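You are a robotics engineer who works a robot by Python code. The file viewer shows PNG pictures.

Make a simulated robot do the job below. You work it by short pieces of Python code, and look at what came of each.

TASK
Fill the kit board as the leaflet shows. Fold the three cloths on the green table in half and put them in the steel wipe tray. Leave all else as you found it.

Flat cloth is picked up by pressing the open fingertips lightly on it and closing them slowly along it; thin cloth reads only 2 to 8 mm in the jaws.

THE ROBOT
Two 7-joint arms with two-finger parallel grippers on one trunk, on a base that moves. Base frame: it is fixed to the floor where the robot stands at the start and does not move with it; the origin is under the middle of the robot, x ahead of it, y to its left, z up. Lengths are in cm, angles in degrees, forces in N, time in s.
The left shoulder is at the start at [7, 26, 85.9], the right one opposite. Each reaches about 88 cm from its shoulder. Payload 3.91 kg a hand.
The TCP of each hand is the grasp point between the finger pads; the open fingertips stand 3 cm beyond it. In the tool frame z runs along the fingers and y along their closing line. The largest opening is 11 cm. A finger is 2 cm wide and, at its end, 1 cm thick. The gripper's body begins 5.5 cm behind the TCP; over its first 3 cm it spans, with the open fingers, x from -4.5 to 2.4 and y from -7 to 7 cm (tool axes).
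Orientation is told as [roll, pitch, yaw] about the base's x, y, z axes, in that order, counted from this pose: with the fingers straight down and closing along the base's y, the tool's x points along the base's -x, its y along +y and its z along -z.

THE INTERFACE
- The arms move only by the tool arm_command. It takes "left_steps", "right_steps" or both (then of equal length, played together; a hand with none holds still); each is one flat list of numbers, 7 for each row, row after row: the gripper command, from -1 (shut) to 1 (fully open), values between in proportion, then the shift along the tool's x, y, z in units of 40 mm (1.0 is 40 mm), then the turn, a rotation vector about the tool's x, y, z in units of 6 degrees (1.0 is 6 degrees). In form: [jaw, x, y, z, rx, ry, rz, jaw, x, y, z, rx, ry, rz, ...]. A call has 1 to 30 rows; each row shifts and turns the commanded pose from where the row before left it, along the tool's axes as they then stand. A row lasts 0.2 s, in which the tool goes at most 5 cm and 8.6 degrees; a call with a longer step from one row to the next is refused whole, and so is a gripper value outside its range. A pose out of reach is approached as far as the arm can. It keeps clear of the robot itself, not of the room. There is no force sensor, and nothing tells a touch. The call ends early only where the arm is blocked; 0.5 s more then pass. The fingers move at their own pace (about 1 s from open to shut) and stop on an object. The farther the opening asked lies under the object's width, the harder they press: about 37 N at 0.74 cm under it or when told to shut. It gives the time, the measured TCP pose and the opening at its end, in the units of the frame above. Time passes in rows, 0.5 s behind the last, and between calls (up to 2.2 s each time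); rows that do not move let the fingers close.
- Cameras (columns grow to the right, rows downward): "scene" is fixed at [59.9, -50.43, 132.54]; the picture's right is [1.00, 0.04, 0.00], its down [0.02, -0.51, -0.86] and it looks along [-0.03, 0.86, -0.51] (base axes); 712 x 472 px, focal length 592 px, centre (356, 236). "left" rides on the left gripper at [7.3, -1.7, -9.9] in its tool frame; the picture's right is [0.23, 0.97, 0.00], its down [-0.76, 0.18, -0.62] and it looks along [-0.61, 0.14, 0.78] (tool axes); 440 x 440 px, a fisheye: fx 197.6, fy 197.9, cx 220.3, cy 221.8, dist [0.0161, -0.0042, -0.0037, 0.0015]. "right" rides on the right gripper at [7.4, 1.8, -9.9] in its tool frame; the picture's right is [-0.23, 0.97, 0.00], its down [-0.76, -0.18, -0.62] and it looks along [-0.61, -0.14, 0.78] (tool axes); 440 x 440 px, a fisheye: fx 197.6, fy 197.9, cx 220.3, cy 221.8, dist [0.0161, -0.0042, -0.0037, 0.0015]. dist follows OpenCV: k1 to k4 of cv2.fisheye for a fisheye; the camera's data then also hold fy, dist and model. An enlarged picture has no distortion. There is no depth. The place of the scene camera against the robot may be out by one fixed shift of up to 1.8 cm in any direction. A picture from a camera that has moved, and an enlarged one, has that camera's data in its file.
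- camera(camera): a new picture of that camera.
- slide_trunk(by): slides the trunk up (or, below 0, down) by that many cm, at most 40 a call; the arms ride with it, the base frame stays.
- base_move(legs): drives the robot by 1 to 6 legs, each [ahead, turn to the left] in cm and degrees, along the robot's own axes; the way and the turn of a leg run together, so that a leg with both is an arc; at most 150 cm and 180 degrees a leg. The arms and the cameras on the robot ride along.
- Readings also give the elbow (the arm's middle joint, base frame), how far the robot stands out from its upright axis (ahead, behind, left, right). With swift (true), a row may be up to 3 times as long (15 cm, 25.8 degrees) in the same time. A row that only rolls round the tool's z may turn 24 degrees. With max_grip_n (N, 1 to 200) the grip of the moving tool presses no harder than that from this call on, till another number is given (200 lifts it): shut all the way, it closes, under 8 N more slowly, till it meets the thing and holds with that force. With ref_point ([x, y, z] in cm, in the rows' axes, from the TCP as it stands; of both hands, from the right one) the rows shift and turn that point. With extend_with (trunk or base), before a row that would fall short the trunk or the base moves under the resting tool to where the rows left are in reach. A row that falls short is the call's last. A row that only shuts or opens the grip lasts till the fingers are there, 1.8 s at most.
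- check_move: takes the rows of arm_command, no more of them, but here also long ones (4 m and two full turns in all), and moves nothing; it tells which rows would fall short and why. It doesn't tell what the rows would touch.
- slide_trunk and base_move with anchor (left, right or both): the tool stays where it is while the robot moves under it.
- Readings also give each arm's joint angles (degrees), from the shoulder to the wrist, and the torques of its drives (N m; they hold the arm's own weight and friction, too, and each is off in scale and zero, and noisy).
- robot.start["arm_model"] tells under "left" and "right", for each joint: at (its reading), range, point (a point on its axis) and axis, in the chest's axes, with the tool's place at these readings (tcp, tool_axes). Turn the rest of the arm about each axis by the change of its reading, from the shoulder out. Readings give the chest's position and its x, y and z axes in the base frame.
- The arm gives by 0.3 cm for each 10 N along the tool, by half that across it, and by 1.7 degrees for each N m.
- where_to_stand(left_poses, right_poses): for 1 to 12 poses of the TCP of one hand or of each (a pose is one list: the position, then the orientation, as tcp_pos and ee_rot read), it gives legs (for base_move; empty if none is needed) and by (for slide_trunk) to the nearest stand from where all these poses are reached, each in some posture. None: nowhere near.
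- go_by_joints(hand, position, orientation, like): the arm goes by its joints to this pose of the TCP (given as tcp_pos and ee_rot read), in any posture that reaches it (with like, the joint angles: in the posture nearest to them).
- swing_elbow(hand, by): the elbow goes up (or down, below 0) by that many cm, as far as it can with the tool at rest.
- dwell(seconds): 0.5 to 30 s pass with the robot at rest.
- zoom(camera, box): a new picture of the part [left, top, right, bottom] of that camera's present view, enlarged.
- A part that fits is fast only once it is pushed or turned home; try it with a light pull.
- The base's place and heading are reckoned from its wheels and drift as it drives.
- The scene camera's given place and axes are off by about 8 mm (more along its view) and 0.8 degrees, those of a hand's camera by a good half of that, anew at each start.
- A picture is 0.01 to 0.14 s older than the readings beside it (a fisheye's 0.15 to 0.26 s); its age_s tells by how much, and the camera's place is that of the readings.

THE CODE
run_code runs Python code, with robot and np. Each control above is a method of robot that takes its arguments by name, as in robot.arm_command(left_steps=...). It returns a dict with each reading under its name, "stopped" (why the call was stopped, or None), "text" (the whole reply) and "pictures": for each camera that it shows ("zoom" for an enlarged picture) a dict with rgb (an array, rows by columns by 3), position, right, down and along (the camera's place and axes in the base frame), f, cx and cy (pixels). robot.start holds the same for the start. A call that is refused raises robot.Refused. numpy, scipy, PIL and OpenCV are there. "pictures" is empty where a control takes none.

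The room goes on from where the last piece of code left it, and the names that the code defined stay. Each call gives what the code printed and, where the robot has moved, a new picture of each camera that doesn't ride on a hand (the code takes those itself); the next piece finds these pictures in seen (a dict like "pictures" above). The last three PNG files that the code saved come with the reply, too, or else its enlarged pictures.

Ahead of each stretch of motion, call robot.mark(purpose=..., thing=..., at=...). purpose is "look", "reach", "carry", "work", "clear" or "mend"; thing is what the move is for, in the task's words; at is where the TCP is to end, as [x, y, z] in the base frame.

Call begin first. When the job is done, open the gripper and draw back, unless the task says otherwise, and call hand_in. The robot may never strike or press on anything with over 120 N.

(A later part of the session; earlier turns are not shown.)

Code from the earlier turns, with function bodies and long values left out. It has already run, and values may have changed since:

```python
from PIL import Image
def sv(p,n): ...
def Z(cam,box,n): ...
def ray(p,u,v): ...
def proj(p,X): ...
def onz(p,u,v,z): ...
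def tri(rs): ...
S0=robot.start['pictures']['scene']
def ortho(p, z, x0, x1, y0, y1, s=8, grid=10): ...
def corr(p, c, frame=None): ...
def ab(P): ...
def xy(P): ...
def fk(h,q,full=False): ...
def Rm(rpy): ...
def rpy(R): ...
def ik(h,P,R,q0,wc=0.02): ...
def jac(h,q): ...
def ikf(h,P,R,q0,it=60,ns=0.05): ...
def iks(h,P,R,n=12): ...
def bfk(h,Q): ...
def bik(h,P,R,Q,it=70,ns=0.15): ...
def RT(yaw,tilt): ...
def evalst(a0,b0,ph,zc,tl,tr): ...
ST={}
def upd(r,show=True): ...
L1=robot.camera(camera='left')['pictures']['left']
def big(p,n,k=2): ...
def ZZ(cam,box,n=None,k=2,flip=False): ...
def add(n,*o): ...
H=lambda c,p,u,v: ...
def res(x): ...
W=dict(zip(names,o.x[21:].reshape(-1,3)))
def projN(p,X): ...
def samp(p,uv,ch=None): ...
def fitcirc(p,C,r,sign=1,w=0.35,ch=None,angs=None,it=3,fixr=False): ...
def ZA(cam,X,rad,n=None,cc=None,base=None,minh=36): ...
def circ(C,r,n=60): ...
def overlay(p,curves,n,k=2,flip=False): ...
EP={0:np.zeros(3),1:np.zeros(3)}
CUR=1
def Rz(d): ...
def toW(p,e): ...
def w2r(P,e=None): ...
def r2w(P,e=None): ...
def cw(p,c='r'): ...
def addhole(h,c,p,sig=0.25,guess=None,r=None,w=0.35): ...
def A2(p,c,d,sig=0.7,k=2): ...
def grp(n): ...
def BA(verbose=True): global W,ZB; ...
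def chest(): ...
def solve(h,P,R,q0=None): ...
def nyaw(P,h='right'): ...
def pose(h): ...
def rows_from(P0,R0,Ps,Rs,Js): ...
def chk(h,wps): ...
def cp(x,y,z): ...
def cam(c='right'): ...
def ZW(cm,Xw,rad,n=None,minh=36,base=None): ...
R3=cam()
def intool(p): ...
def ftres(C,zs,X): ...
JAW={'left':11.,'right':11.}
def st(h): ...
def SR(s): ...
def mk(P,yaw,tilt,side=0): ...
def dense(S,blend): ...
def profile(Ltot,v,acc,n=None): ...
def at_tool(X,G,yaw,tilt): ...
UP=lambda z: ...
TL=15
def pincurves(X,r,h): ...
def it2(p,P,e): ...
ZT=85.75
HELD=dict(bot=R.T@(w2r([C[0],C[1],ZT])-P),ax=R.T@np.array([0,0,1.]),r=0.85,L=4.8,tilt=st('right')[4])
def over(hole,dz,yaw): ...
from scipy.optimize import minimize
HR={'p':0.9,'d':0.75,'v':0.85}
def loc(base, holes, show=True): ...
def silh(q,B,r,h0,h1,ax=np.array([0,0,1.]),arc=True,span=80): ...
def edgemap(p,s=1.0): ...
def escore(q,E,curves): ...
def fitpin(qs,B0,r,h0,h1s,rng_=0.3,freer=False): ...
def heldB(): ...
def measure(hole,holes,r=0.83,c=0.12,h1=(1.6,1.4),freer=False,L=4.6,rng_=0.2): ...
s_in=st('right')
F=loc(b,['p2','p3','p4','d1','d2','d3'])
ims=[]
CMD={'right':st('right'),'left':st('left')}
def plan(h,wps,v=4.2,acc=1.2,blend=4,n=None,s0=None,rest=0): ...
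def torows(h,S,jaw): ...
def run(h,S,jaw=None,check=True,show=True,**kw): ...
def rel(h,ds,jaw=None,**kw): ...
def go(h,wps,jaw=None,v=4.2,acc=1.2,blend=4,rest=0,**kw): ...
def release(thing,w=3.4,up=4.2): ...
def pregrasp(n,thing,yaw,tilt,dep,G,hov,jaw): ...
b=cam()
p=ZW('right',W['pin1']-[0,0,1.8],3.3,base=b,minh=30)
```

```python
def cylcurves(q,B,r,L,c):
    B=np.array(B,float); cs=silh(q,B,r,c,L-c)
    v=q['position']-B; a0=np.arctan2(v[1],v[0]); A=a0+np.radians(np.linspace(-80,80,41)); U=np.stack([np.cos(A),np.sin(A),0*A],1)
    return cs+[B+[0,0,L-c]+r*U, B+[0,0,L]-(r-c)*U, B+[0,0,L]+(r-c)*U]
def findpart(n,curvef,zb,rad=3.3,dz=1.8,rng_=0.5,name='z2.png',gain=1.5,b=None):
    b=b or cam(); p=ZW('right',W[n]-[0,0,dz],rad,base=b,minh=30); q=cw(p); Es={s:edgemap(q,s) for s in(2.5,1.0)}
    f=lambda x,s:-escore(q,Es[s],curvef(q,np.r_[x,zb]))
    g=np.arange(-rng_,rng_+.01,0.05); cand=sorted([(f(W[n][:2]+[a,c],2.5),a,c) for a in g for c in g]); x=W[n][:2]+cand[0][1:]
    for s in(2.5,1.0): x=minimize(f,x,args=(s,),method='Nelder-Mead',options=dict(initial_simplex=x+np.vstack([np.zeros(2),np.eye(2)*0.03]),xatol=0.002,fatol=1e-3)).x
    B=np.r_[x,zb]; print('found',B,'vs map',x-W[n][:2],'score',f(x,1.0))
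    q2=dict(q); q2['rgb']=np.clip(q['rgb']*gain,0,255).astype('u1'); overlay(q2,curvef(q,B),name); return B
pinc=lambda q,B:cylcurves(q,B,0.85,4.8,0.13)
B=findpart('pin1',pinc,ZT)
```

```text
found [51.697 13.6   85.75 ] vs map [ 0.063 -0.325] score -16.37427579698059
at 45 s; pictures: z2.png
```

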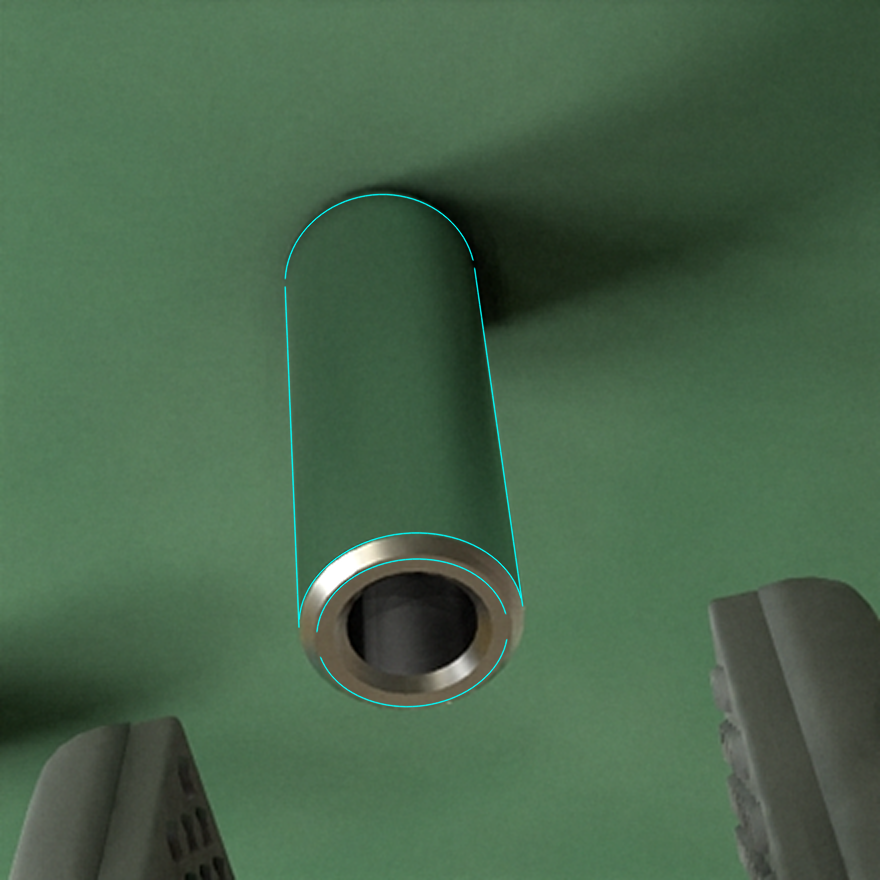

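```python
def grab(B,L,dep,G,thing,force=30,w0=None,ws=(2.6,0)):
    global HELD
    s=st('right'); d=CMD['right']-s
    g=at_tool(w2r(B)+[0,0,L-dep],G,s[3],s[4])+np.r_[d[:5],CMD['right'][5]]
    robot.mark(purpose='reach',thing=thing,at=g[:3].tolist())
    c0=CMD['right']; mid=g.copy(); mid[2]=c0[2]-0.35*(c0[2]-g[2])
    S=plan('right',[mid,g],v=1.8,acc=0.8,blend=1,rest=1); J=[JAW['right']]*(len(S)-2)+list(ws)
    run('right',S,J,max_grip_n=force)
    P,R=pose('right'); bot=R.T@(w2r(B)-P); print('bot',bot); bot[1]*=0.3
    HELD=dict(bot=bot,L=L,tilt=CMD['right'][4],tm=st('right')[4])
BIAS=np.array([0.12,0.12,0])
def carry(hole,thing,yaw,lift,dz=0.8,zt=None):
    s0=CMD['right']; e=at_tool(w2r(W[hole]+BIAS)+[0,0,dz],HELD['bot'],yaw,HELD['tm']); e[4]=HELD['tilt']
    robot.mark(purpose='carry',thing=thing,at=(e[:3]-[0,0,dz+1.2]).tolist())
    a=s0+UP(lift); b=e.copy(); b[2]=max(a[2] if zt is None else zt,e[2]+2)
    return go('right',[a,b,e],blend=3,rest=2)
grab(B,4.8,1.0,[0,0,2],'gudgeon pin')
assert 1.4<ST['right_width']<1.8
carry('p2','gudgeon pin',38,6.0)
off=measure('p2',['p3','p4','d1','d2','d3','d4'],r=0.85)
```

```text
t 47.2 n 5 stop None err [-0.2    0.052 -0.011 -0.2    0.    -0.1  ] w 1.61 q [32.5, 86.3, -103.4, 122.5, -8.7, -43.3, 125.6] chz 140.52 tq [4.41, 15.11, 5.73, 3.12] elb [48.4, -3.6, 135.6]
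bot [ 0.978 -0.037  5.629]
t 51.8 n 22 stop None err [ 0.056 -0.036  0.051  0.     0.    -0.1  ] w 1.6 q [70.6, 0.8, -93.3, 29.1, -57.4, -12.5, 112.8] chz 140.44 tq [26.17, -0.37, 6.94, 0.94] elb [52.4, 48.4, 127.69]
loc [-0.136 -0.106 -0.055  0.053 -0.114  0.01 ] res cm 0.006225303685639006 [np.float64(0.913), np.float64(0.916), np.float64(0.766), np.float64(0.76), np.float64(0.767), np.float64(0.772)]
scene hole [0.01  0.015 0.   ] (np.float64(0.9175084988301196), 0.015788182501199455, 0.7)
fit [69.844 71.848 88.437  0.916] -18.176676774528985 vs held [-0.065 -0.141  0.007] offset [ 0.116 -0.065  0.859]
at 52 s; pictures: scene, z1.png
```

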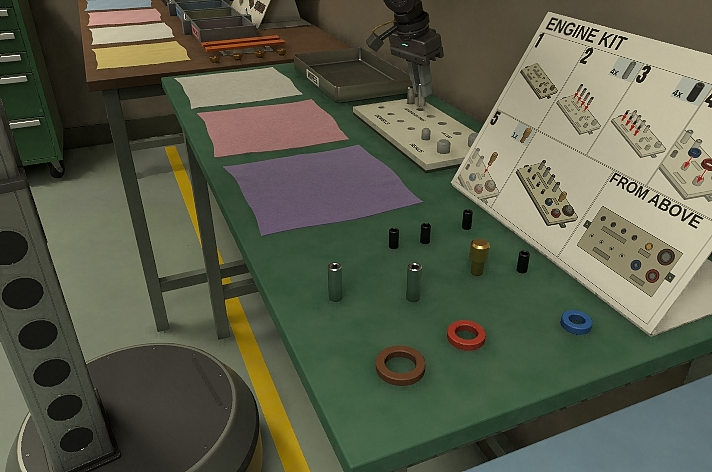

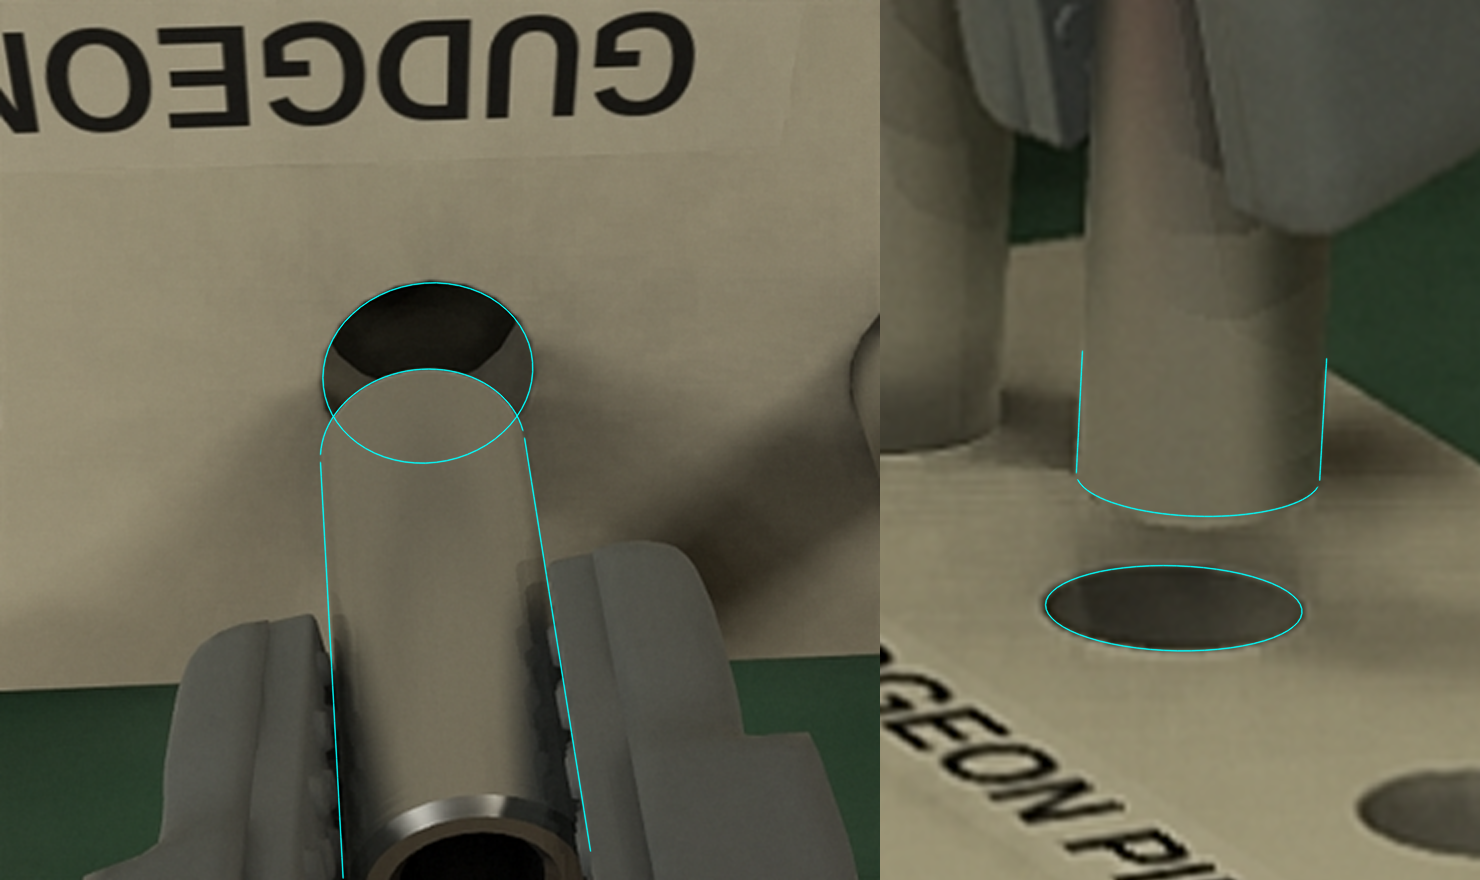

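```python
def insert(off,depth=1.2,press=0.45):
    c=-np.array(off)*[1,1,0]; h=off[2]; s0=st('right')
    zs=[0.35*h,0.7*h,h+0.1,h+0.55,h+1.0,h+depth+0.2,h+depth+press,h+depth+press,h+depth+0.1]
    rel('right',[c*(0.8 if i==0 else 1)+[0,0,-z] for i,z in enumerate(zs)])
    d=s0[2]-st('right')[2]-h; print('depth reached',round(d,2)); return d
d=insert(off)
ph=ZW('right',W['p2']+[0,0,1.5],3.3,'z1.png',minh=30)
```

```text
t 53.9 n 9 stop None err [ 0.102  0.03   0.16   0.    -0.1   -0.1  ] w 1.6 q [68.7, -4.3, -94.9, 17.0, -54.5, -8.0, 107.5] chz 140.42 tq [24.51, -0.93, 5.55, 0.42] elb [49.8, 50.7, 126.5]
depth reached 1.19
at 54 s; pictures: scene, z1.png
```

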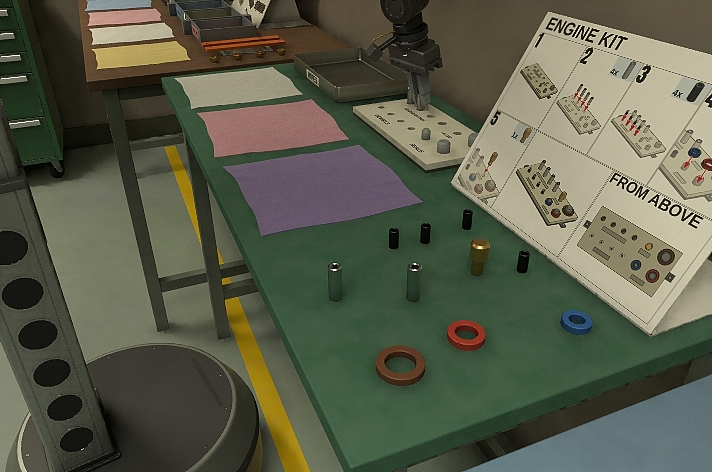

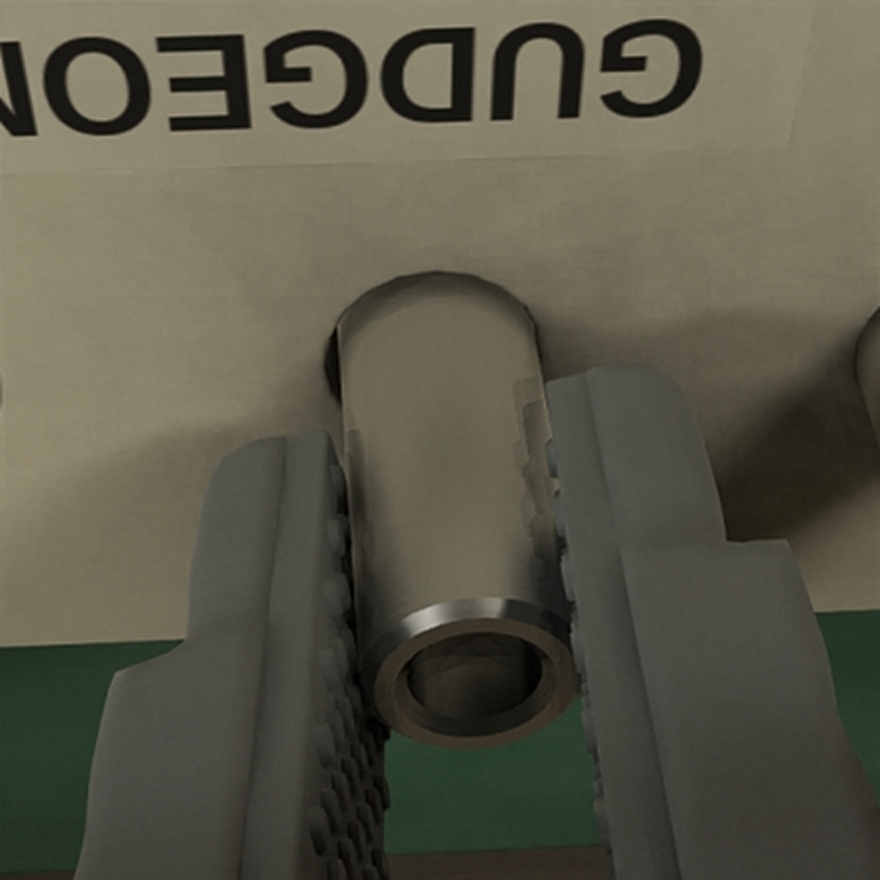

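```python
release('gudgeon pin',w=2.7)
for n in ['pin2','pin3','dA','dB','dC','dD','valve','Rbrown','Rred','Rblue']: W[n]=W[n]+[0.05,-0.3,0]
pregrasp('pin2','gudgeon pin',5,TL,1.0,[0,0,2],3.5,3.6)
B=findpart('pin2',pinc,ZT)
```

```text
t 56.0 n 6 stop None err [ 0.062 -0.08   0.08   0.     0.    -0.1  ] w 2.7 q [71.0, 3.3, -86.3, 34.2, -61.3, -18.8, 112.1] chz 140.43 tq [26.11, -1.17, 7.04, 0.91] elb [53.6, 47.2, 128.3]
t 60.2 n 20 stop None err [-0.232 -0.05  -0.048 -0.4   -0.1    0.2  ] w 3.6 q [29.2, 96.5, -96.5, 117.8, -10.8, -28.5, 123.0] chz 140.42 tq [2.36, 17.46, 6.02, 1.9] elb [45.9, -5.8, 141.3]
found [55.838  7.155 85.75 ] vs map [-0.096 -0.066] score -16.184928446925916
at 60 s; pictures: scene, z2.png
```

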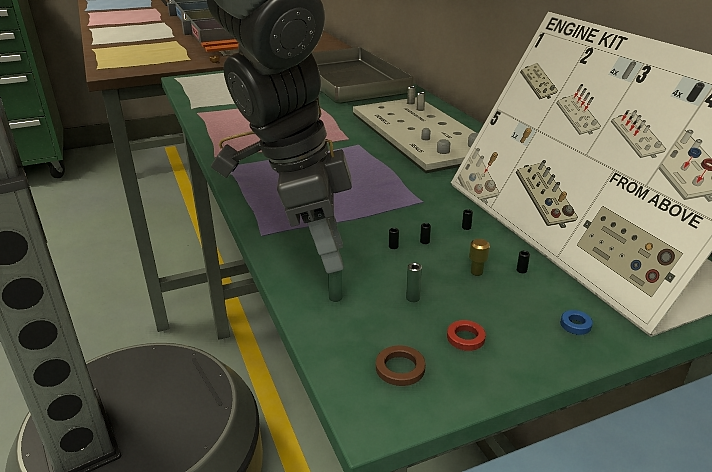

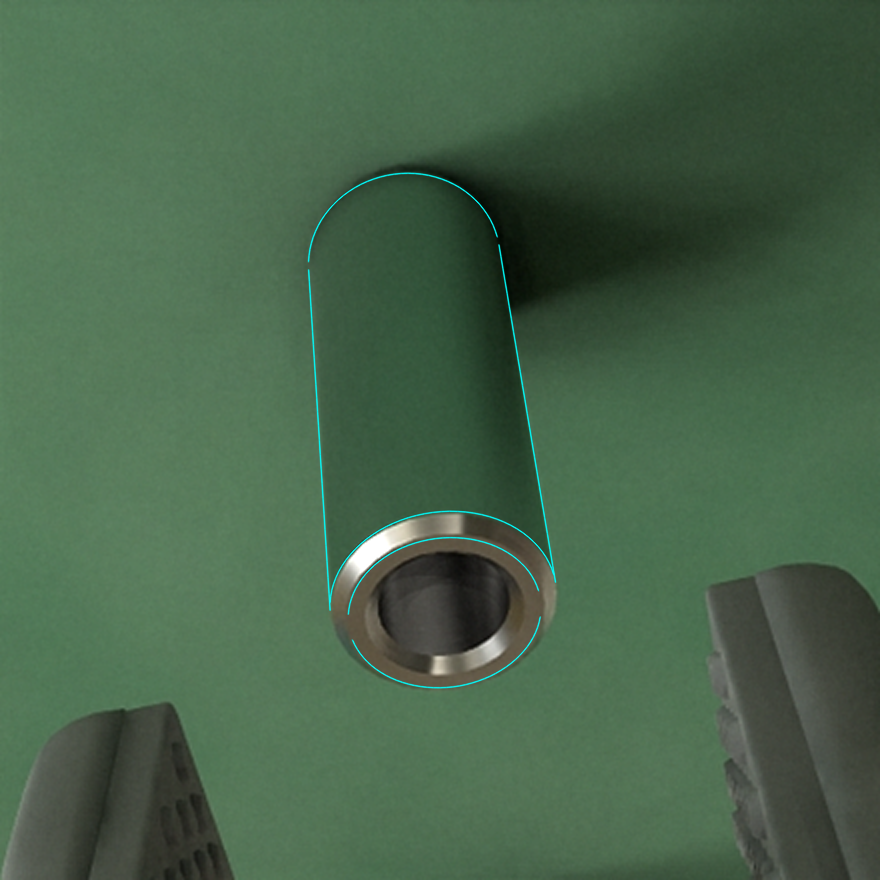

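```python
grab(B,4.8,1.0,[0,0,2],'gudgeon pin')
assert 1.4<ST['right_width']<1.8
BIAS=np.array([0.04,0.15,0])
carry('p3','gudgeon pin',36,6.0)
off=measure('p3',['p4','v','d1','d2','d3','d4'],r=0.85)
```

```text
t 62.2 n 5 stop None err [-0.211  0.012 -0.041 -0.4   -0.2    0.3  ] w 1.59 q [27.3, 91.6, -98.1, 112.7, -7.1, -28.2, 122.1] chz 140.41 tq [3.72, 17.04, 5.96, 1.28] elb [47.1, -4.9, 138.4]
bot [ 0.994 -0.09   5.674]
t 66.9 n 22 stop None err [ 0.038  0.028  0.003 -0.5    0.1    0.2  ] w 1.59 q [68.0, 9.8, -83.9, 39.8, -59.7, -21.3, 111.9] chz 140.43 tq [26.16, 0.04, 7.91, 1.89] elb [55.5, 43.3, 126.6]
loc [-0.112 -0.125 -0.013 -0.015 -0.056 -0.003] res cm 0.003670308770097108 [np.float64(0.914), np.float64(0.868), np.float64(0.767), np.float64(0.76), np.float64(0.757), np.float64(0.768)]
scene hole [0.003 0.018 0.   ] (np.float64(0.9145945880641356), 0.015639549885510307, 0.6777777777777778)
fit [71.793 67.888 88.432  0.93 ] -17.239759355811984 vs held [ 0.03  -0.069  0.049] offset [0.123 0.138 0.855]
at 67 s; pictures: scene, z1.png
```

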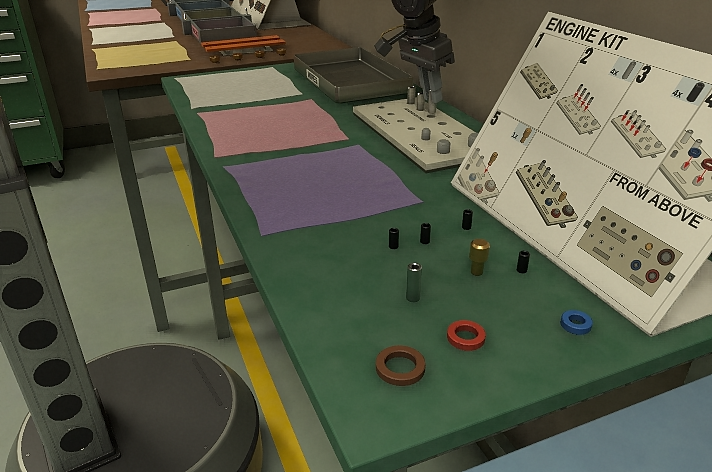

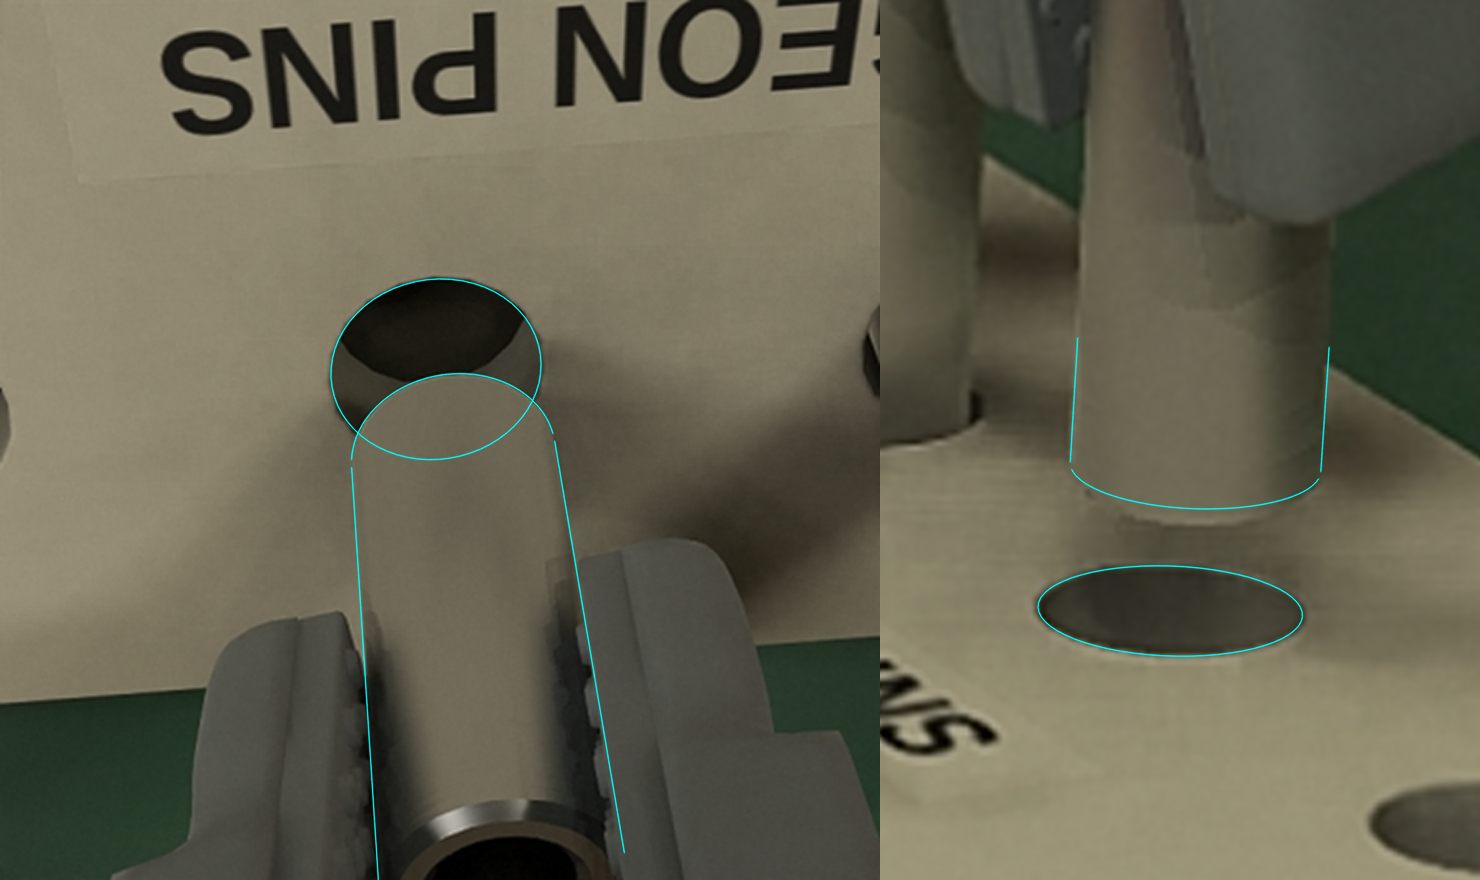

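```python
d=insert(off); assert d>1.05
release('gudgeon pin',w=2.7)
pregrasp('pin3','gudgeon pin',5,TL,1.0,[0,0,2],3.5,3.6)
B=findpart('pin3',pinc,ZT)
ps=ZW('scene',W['p2']+[0,0,1],4,'z1.png')
```

```text
t 69.0 n 9 stop None err [ 0.051 -0.014  0.159 -0.5    0.2    0.1  ] w 1.59 q [66.4, 8.5, -84.5, 36.4, -56.9, -20.6, 109.5] chz 140.42 tq [23.62, -0.76, 7.62, 1.53] elb [54.7, 43.8, 125.5]
depth reached 1.14
t 70.8 n 6 stop None err [ 0.031 -0.014  0.039 -0.5    0.3    0.1  ] w 2.69 q [69.8, 11.8, -84.6, 45.3, -62.4, -21.8, 116.2] chz 140.53 tq [25.05, 0.41, 8.4, 1.31] elb [56.4, 42.4, 127.8]
t 74.9 n 19 stop None err [-0.254 -0.049 -0.027 -0.4    0.     0.   ] w 3.59 q [34.0, 91.7, -85.6, 103.6, -26.6, -18.2, 125.2] chz 140.55 tq [5.81, 17.13, 8.35, 0.44] elb [47.7, -4.5, 139.1]
found [65.471  7.592 85.75 ] vs map [0.083 0.13 ] score -16.52388429412766
at 75 s; pictures: scene, z2.png, z1.png
```

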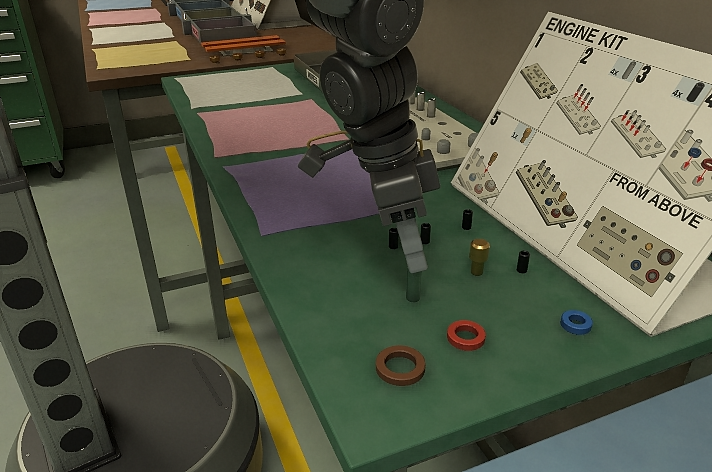

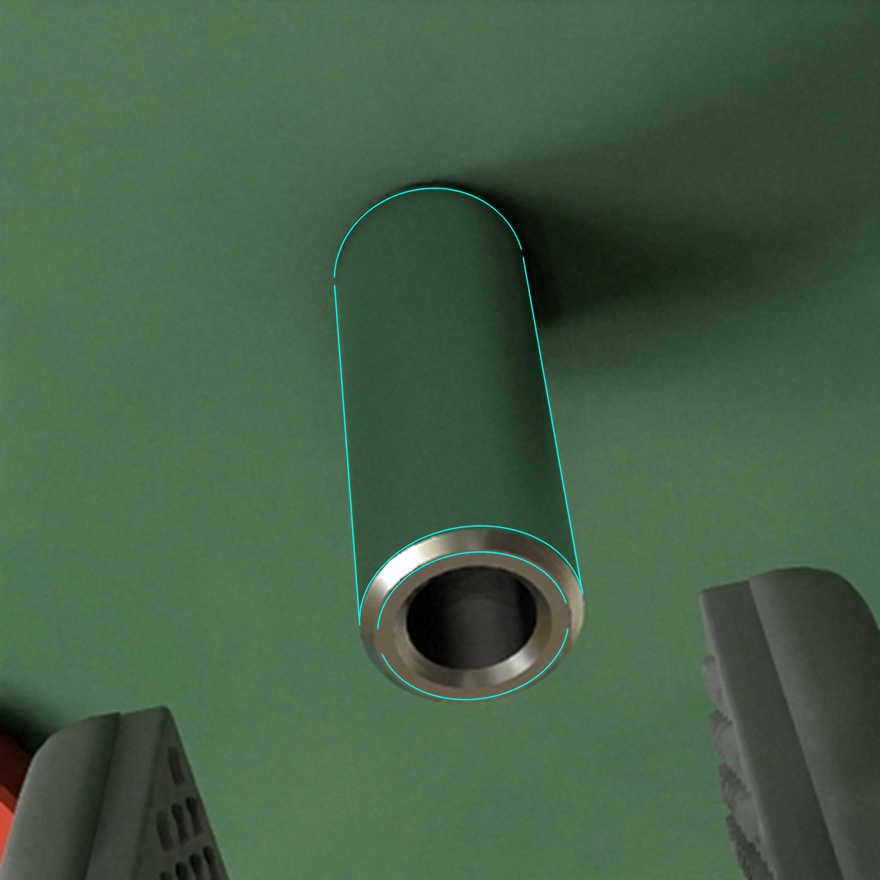

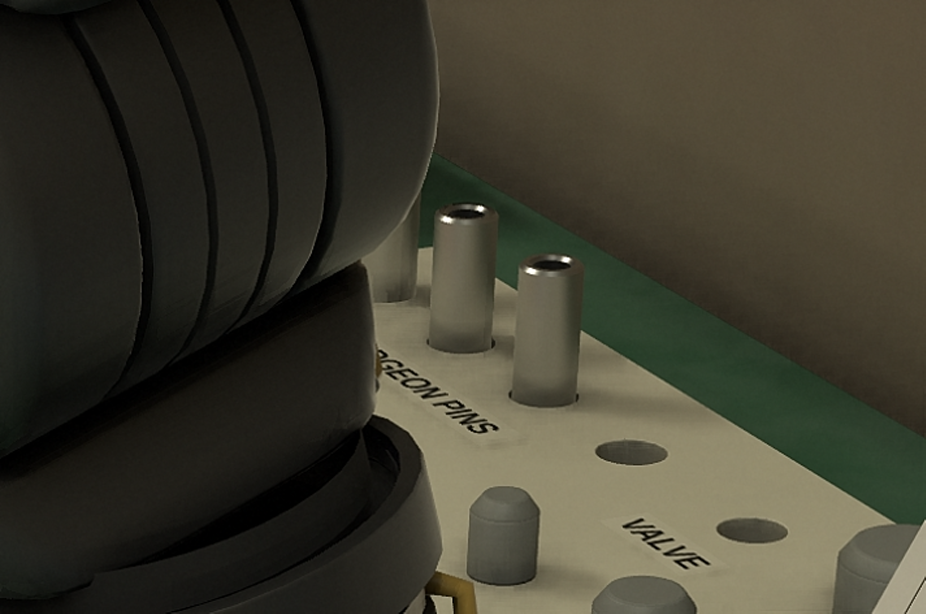

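```python
print('top-left',*[f(x) for f,x in zip((ab,list),tri([ray(cw(S0,'s'),549.5,12),ray(cw(L1,'l'),415/2,463/2),ray(cw(R3),142/2,561/2)]))])
print('bot-left',ab(onz(cw(S0,'s'),451,184,ZT)),'bot-right',ab(onz(cw(S0,'s'),651,335,ZT)))
TLc=tri([ray(cw(S0,'s'),549.5,12),ray(cw(L1,'l'),415/2,463/2),ray(cw(R3),142/2,561/2)])[0]; BLc=onz(cw(S0,'s'),451,184,ZT); BRc=onz(cw(S0,'s'),651,335,ZT)
from scipy.spatial import cKDTree
LEAF=np.array([BLc+u*(BRc-BLc)+v*(TLc-BLc) for u in np.linspace(0,1,85) for v in np.linspace(0,1,60)]); LT=cKDTree(LEAF)
def boxp(x0,x1,y0,y1,z0,z1): return np.array([[x,y,z] for x in np.linspace(x0,x1,4) for y in np.linspace(y0,y1,7) for z in np.linspace(z0,z1,4)])
HAND=np.vstack([boxp(-1,1,-4,4,-5.5,3),boxp(-4.5,2.4,-7,7,-8.5,-5.5),boxp(-6.5,4,-7,7,-13,-8.5),boxp(-5.5,5.5,-5.5,5.5,-25,-13),boxp(5,11,-1,5,-14,-7)])
def leafclear(S): return min(LT.query((HAND@SR(s).T+s[:3]-[EP[CUR][0],EP[CUR][1],0])@Rz(EP[CUR][2]))[0].min() for s in S)
VIA=lambda a,b,z:w2r(xy([a,b,z]))
def carry(hole,thing,yaw,lift,dz=0.8,zt=None,via=None,dry=False,depth=1.2):
    s0=CMD['right']; e=at_tool(w2r(W[hole]+BIAS)+[0,0,dz],HELD['bot'],yaw,HELD['tm']); e[4]=HELD['tilt']
    a=s0+UP(lift); b=e.copy(); b[2]=max(a[2] if zt is None else zt,e[2]+2); wp=[a,b,e]; bl=[3,3]
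    if via is not None:
        m=(a+b)/2; m[:2]=VIA(*via,0)[:2]; m[2]=b[2]; wp=[a,m,b,e]; bl=[3,14,3]
    S=plan('right',wp,blend=bl,rest=2); lc=leafclear(S); print('leaflet clearance',lc)
    if dry: return S
    assert lc>2
    robot.mark(purpose='carry',thing=thing,at=(e[:3]-[0,0,dz+depth]).tolist())
    return run('right',S)
grab(B,4.8,1.0,[0,0,2],'gudgeon pin')
assert 1.4<ST['right_width']<1.8
BIAS=np.array([0.0,0.08,0])
for v in (None,(78,12),(76,12)): S=carry('p4','gudgeon pin',34,6.0,via=v,dry=True)
```

```text
top-left [ 97.724   5.189 112.344] [0.10054557343164619, 0.09530986157173048, 0.16378744042004362]
bot-left [83.071  5.597 85.75 ] bot-right [ 84.111 -36.634  85.75 ]
t 76.9 n 5 stop None err [-0.241  0.027 -0.009 -0.4   -0.1    0.   ] w 1.59 q [31.8, 87.2, -86.8, 98.5, -23.1, -17.9, 124.1] chz 140.55 tq [6.04, 17.6, 7.85, 0.05] elb [48.7, -3.4, 136.5]
bot [ 0.997 -0.075  5.685]
leaflet clearance 3.674050136594771
leaflet clearance 6.769738454716199
leaflet clearance 7.814713045870859
at 77 s; pictures: scene
```

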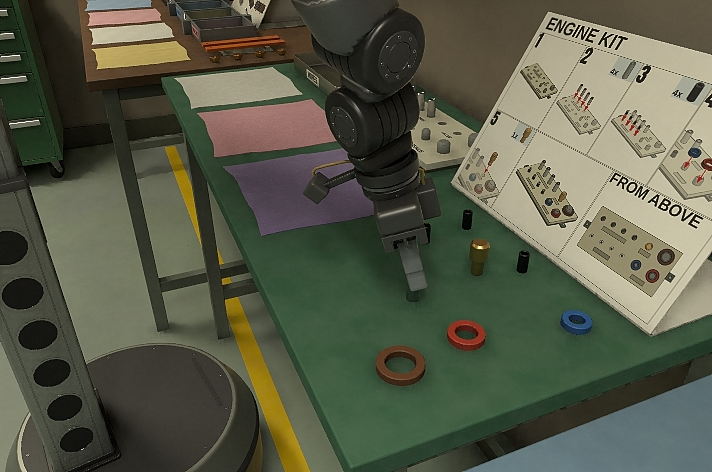

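```python
carry('p4','gudgeon pin',34,6.0,via=(79,12))
off=measure('p4',['v','d1','d2','d3','d4'],r=0.85)
```

```text
leaflet clearance 6.229628677228884
t 81.4 n 21 stop None err [ 0.055  0.041  0.061 -0.2   -0.1    0.1  ] w 1.59 q [67.1, 16.5, -82.5, 46.6, -60.6, -22.5, 113.2] chz 140.5 tq [24.97, 1.54, 8.48, 1.75] elb [57.3, 39.2, 126.4]
loc [-0.096 -0.1   -0.048 -0.027 -0.006  0.   ] res cm 0.0051016275567405955 [np.float64(0.87), np.float64(0.772), np.float64(0.763), np.float64(0.766), np.float64(0.76)]
scene hole [-0.001  0.012  0.   ] (np.float64(0.9178997354324807), 0.013714270319438837, 0.7888888888888889)
fit [73.544 63.579 88.472  0.922] -19.036540651821426 vs held [-0.116 -0.141  0.032] offset [-0.066 -0.013  0.893]
at 81 s; pictures: scene, z1.png
```

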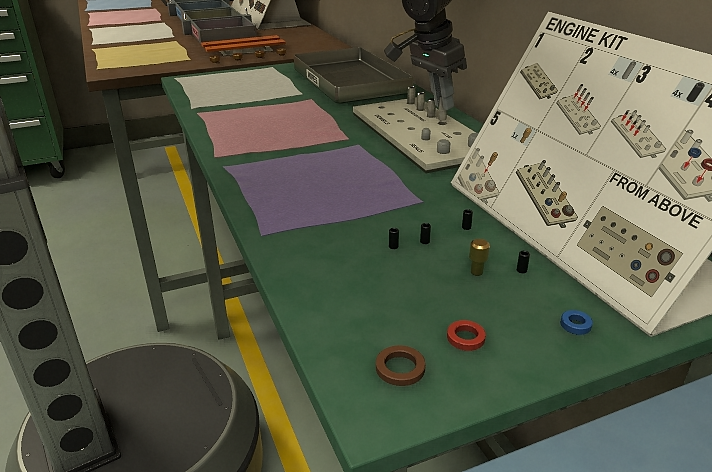

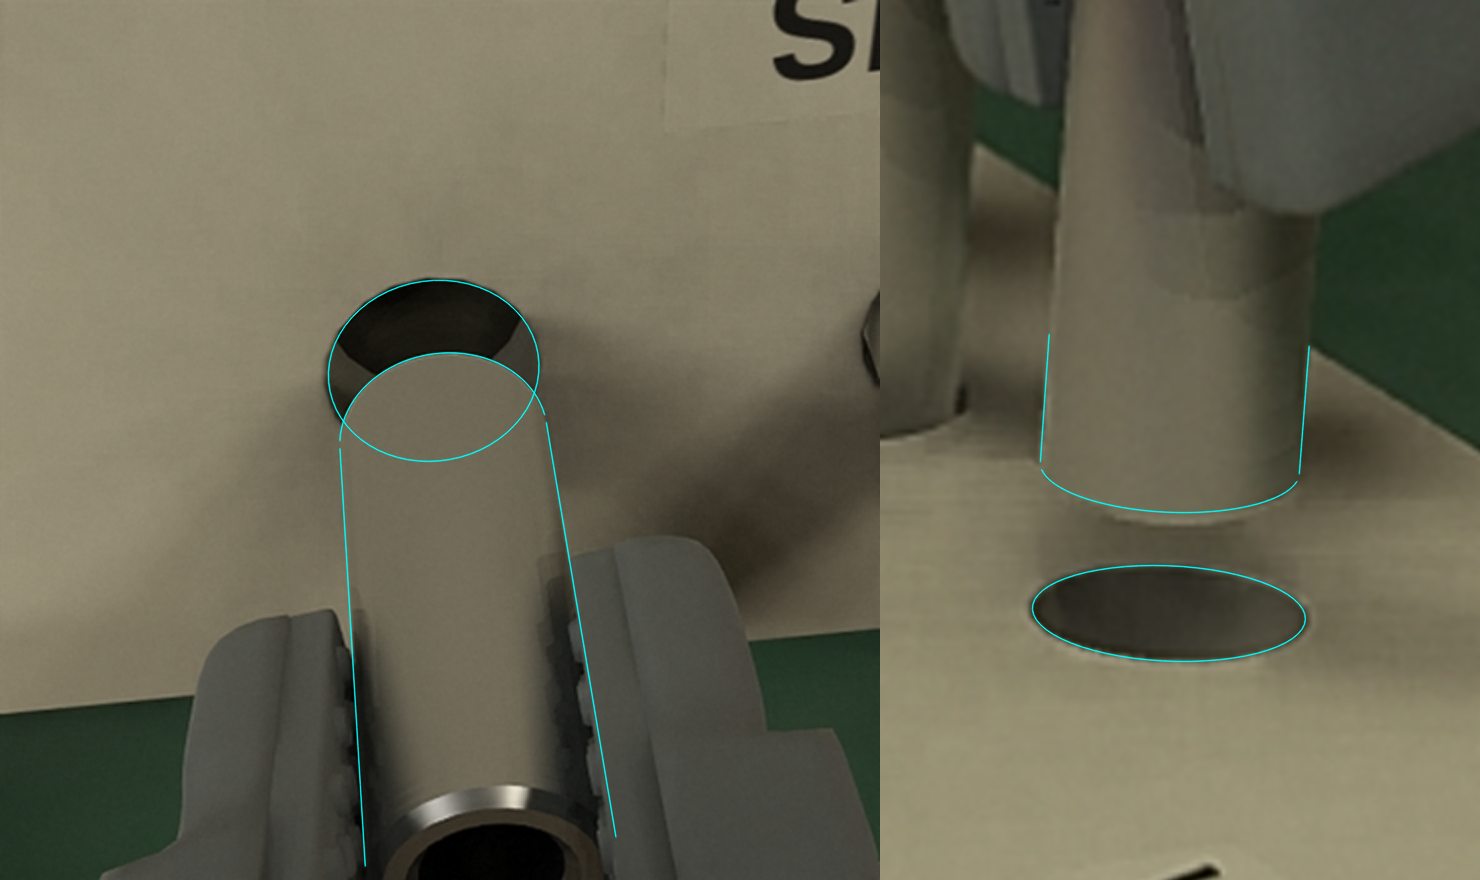

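```python
d=insert(off); assert d>1.05
release('gudgeon pin',w=2.7)
def pregrasp(n,thing,yaw,tilt,dep,G,hov,jaw,via=None,zt=96.5,dry=False):
    g=at_tool(w2r(W[n])-[0,0,dep],G,yaw,tilt)
    e=g+UP(hov); s=CMD['right']; zt=max(zt,e[2]+0.5)
    a=s+(e-s)*0.12; a[2]=zt; b=s+(e-s)*0.9; b[2]=zt; wp=[a,b,e]; bl=[4,4]
    if via is not None:
        m=(s+e)/2; m[:2]=VIA(*via,0)[:2]; m[2]=zt; a=s+(m-s)*0.2; a[2]=zt; b=e+(m-e)*0.2; b[2]=zt; wp=[a,m,b,e]; bl=[4,14,4]
    S=plan('right',wp,blend=bl,rest=1); lc=min(leafclear(S),leafclear([g])); print('leaflet clearance',lc)
    if dry: return S
    assert lc>2
    robot.mark(purpose='reach',thing=thing,at=g[:3].tolist())
    return run('right',S,jaw)
TD=10; GD=[0,0,2.45]
print([W[n] for n in('dA','dB','dC','dD')])
pregrasp('dA','dowel',15,TD,0.55,GD,2.8,3.2,via=(78,12))
dowc=lambda q,B:cylcurves(q,B,0.7,2.8,0.12)
B=findpart('dA',dowc,ZT,rad=2.6,dz=1.2,gain=2.5)
ps=ZW('scene',W['p2']+[0,0,1],6,'z1.png')
```

```text
t 83.5 n 9 stop None err [ 0.019  0.038  0.184 -0.3   -0.1    0.1  ] w 1.59 q [65.6, 14.8, -83.1, 42.1, -57.6, -21.4, 110.3] chz 140.49 tq [23.94, 0.74, 7.78, 1.23] elb [56.5, 40.0, 125.4]
depth reached 1.18
t 85.3 n 6 stop None err [-0.001 -0.032  0.064 -0.3   -0.1    0.2  ] w 2.69 q [69.2, 17.9, -83.3, 50.6, -63.4, -22.3, 116.9] chz 140.36 tq [25.54, 0.55, 8.47, 1.12] elb [58.1, 38.7, 127.6]
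[array([63.187, 19.312, 88.486]), array([67.593, 20.739, 88.506]), array([73.931, 24.891, 88.46 ]), array([79.762, 13.9  , 88.522])]
leaflet clearance 6.713539336182179
t 88.9 n 16 stop None err [-0.19   0.005  0.011 -0.1    0.     0.4  ] w 3.19 q [38.6, 79.5, -79.1, 108.6, -45.1, -25.9, 128.6] chz 140.44 tq [8.2, 14.53, 8.85, 1.55] elb [51.3, -0.4, 133.1]
found [63.323 19.502 85.75 ] vs map [0.136 0.19 ] score -16.529729396680718
at 89 s; pictures: scene, z2.png, z1.png
```

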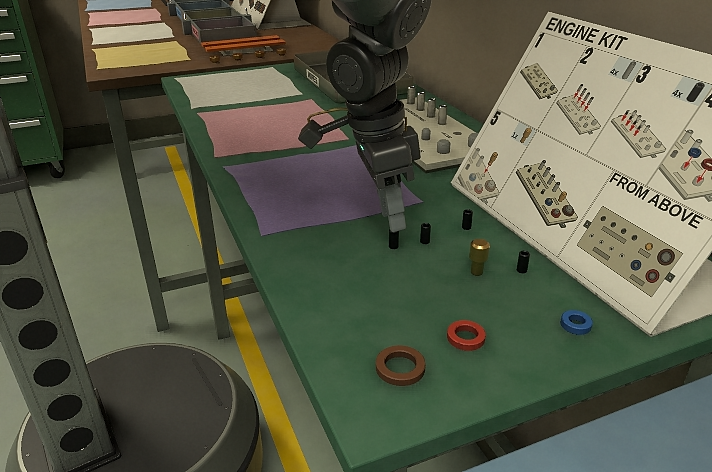

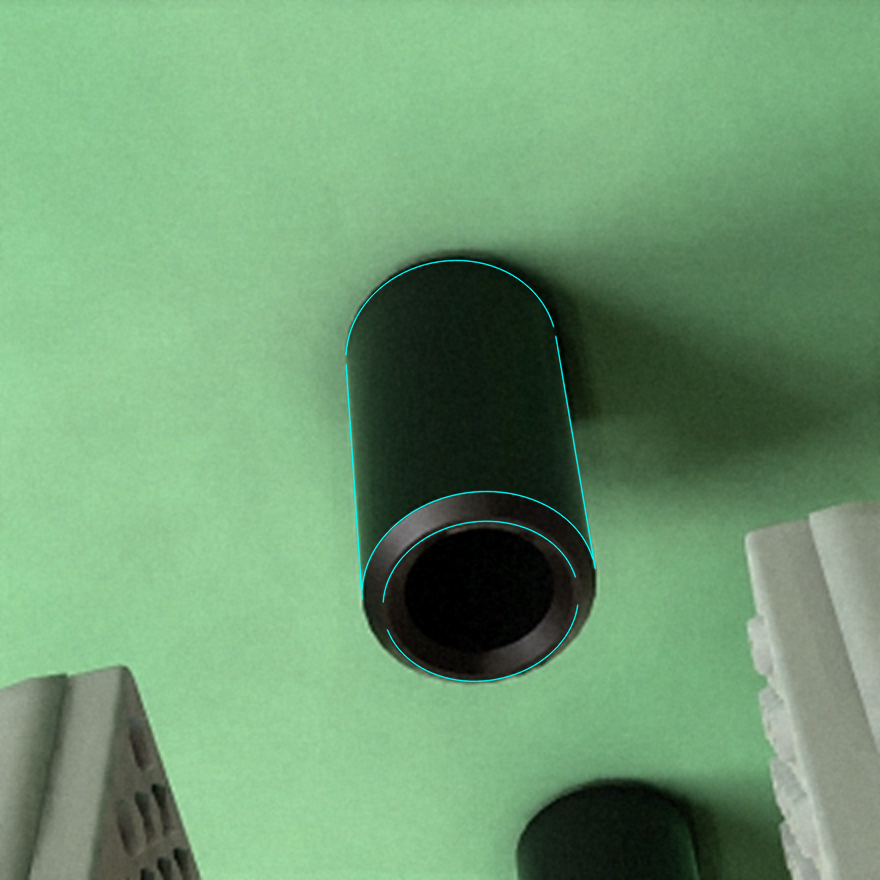

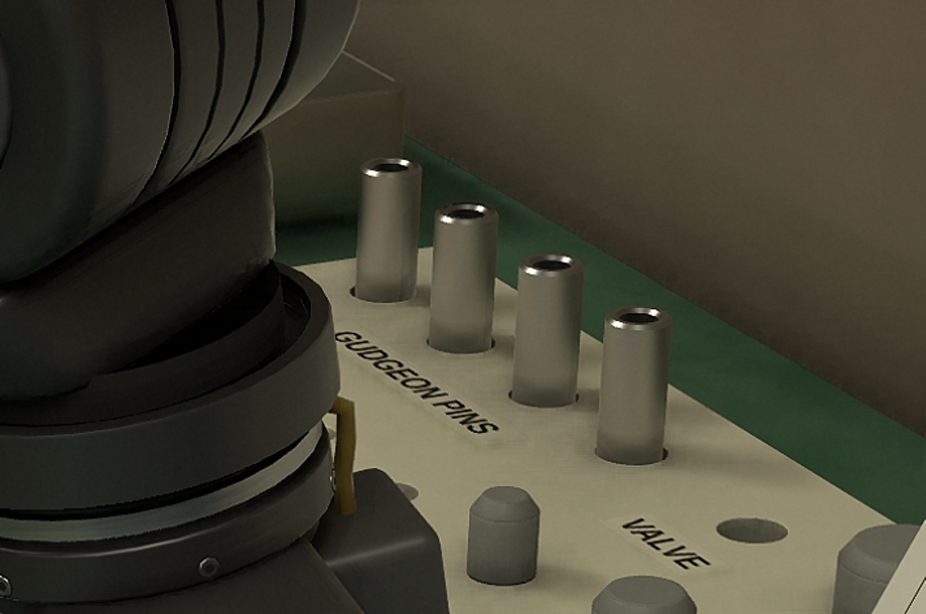

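```python
grab(B,2.8,0.55,GD,'dowel',ws=(2.2,0))
assert 1.15<ST['right_width']<1.5
BIAS=np.array([0.04,0.08,0])
carry('d1','dowel',38,5.5)
off=measure('d1',['d2','d3','d4'],r=0.7,h1=(1.4,1.2),L=2.7)
```

```text
t 90.6 n 5 stop None err [-0.145  0.029 -0.001 -0.1    0.     0.4  ] w 1.31 q [36.4, 76.6, -79.8, 103.9, -41.4, -25.7, 125.8] chz 140.45 tq [7.91, 13.6, 8.57, 1.66] elb [51.7, 0.5, 131.3]
bot [ 0.437 -0.044  4.644]
leaflet clearance 10.467871847243927
t 94.9 n 20 stop None err [ 0.005  0.111  0.092 -0.1    0.1   -0.2  ] w 1.29 q [69.5, -0.4, -94.0, 41.5, -63.8, -17.0, 126.4] chz 140.45 tq [25.34, -0.91, 7.88, 1.15] elb [51.7, 48.9, 127.0]
loc [-0.042 -0.11  -0.054 -0.004  0.011 -0.021] res cm 0.0005360596063468392 [np.float64(0.767), np.float64(0.769), np.float64(0.772)]
scene hole [-0.007  0.006  0.   ] (np.float64(0.7643075860230019), 0.015044342167986946, 0.6666666666666666)
fit [61.456 73.119 88.44   0.713] -22.419348838121927 vs held [-0.063 -0.188 -0.031] offset [-0.001 -0.005  0.861]
at 95 s; pictures: scene, z1.png
```

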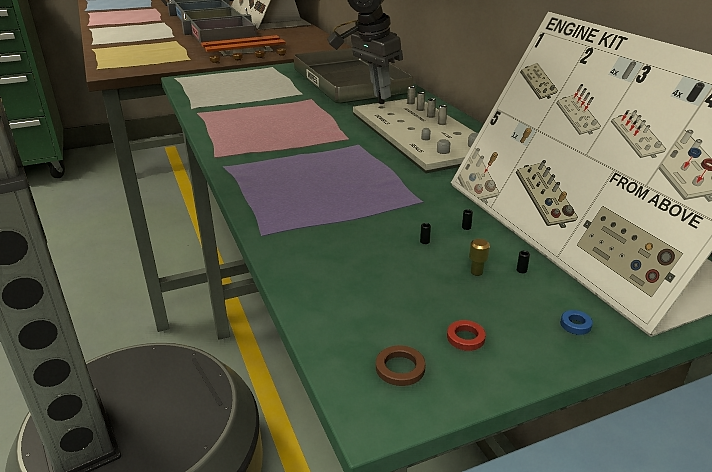

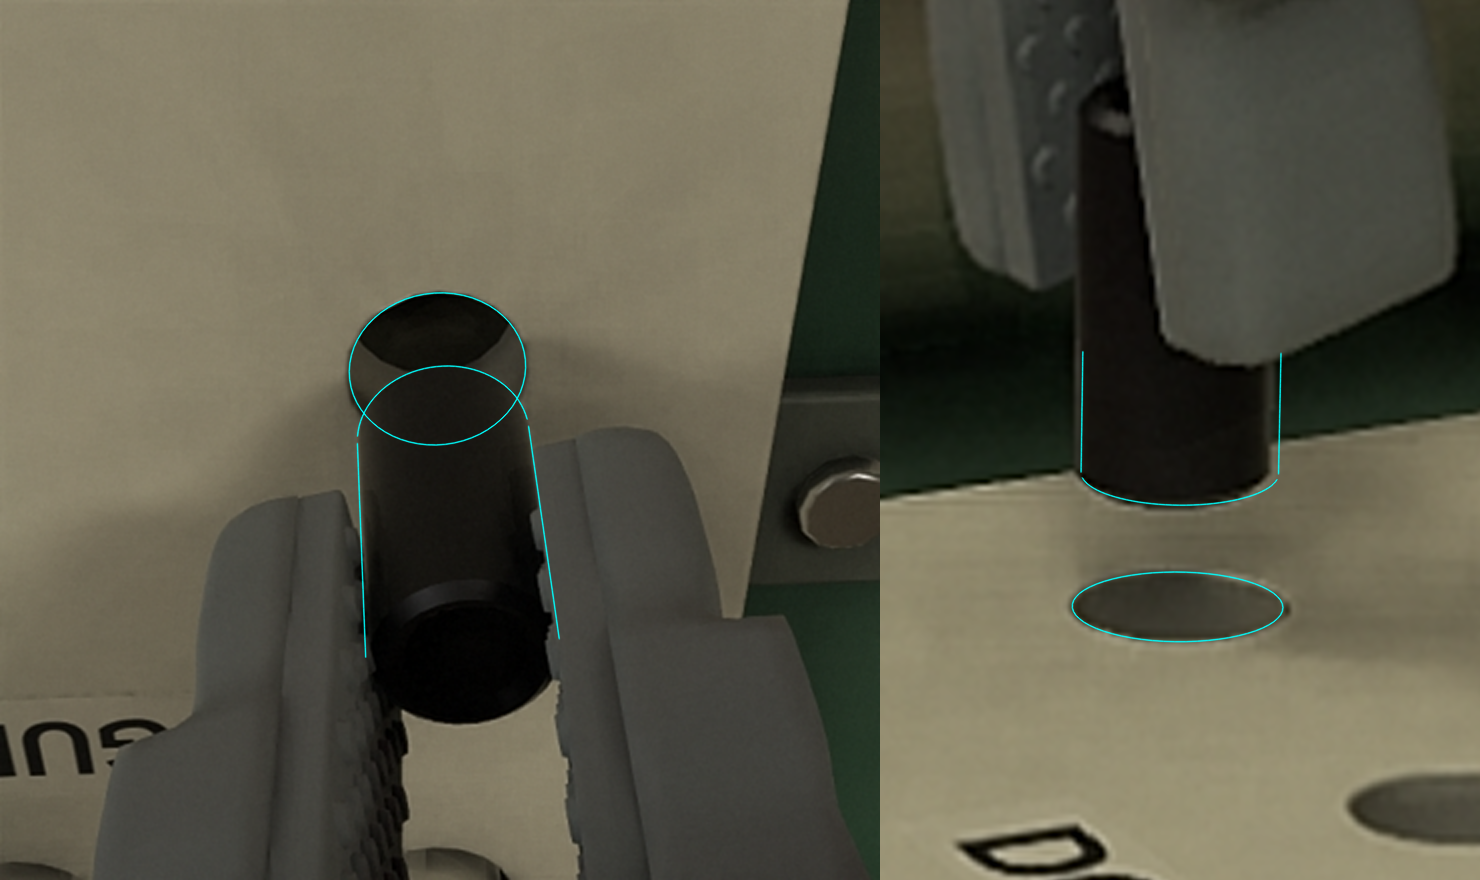

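```python
d=insert(off+[-0.02,0,0],press=0.4); assert d>1.05
release('dowel',w=2.5,up=3.2)
for n in ['dB','dC','dD','valve','Rbrown','Rred','Rblue']: W[n]=W[n]+[0.1,0.17,0]
pregrasp('dB','dowel',15,TD,0.55,GD,2.8,3.2,zt=96)
B=findpart('dB',dowc,ZT,rad=2.6,dz=1.2,gain=2.5)
ps=ZW('scene',W['d2']+[0,0,1],6,'z1.png')
```

```text
t 97.1 n 9 stop None err [ 0.034  0.026  0.153 -0.1    0.    -0.2  ] w 1.29 q [67.6, -2.2, -94.9, 36.3, -61.1, -15.8, 123.2] chz 140.44 tq [24.52, -1.62, 7.33, 0.77] elb [50.5, 49.5, 125.8]
depth reached 1.24
t 99.0 n 6 stop None err [ 0.064  0.036  0.103 -0.2    0.1   -0.2  ] w 2.49 q [70.0, 0.4, -92.2, 43.5, -65.5, -18.3, 127.0] chz 140.45 tq [25.51, -1.53, 7.8, 0.57] elb [52.2, 48.5, 127.4]
leaflet clearance 8.22244710107933
t 102.6 n 17 stop None err [-0.169 -0.12  -0.009 -0.4    0.     0.2  ] w 3.19 q [48.6, 75.5, -84.8, 100.3, -48.3, -21.4, 127.7] chz 140.45 tq [10.02, 12.13, 9.55, 1.67] elb [53.3, 2.0, 132.4]
found [67.704 20.593 85.75 ] vs map [ 0.011 -0.316] score -17.43047817545273
at 103 s; pictures: scene, z2.png, z1.png
```

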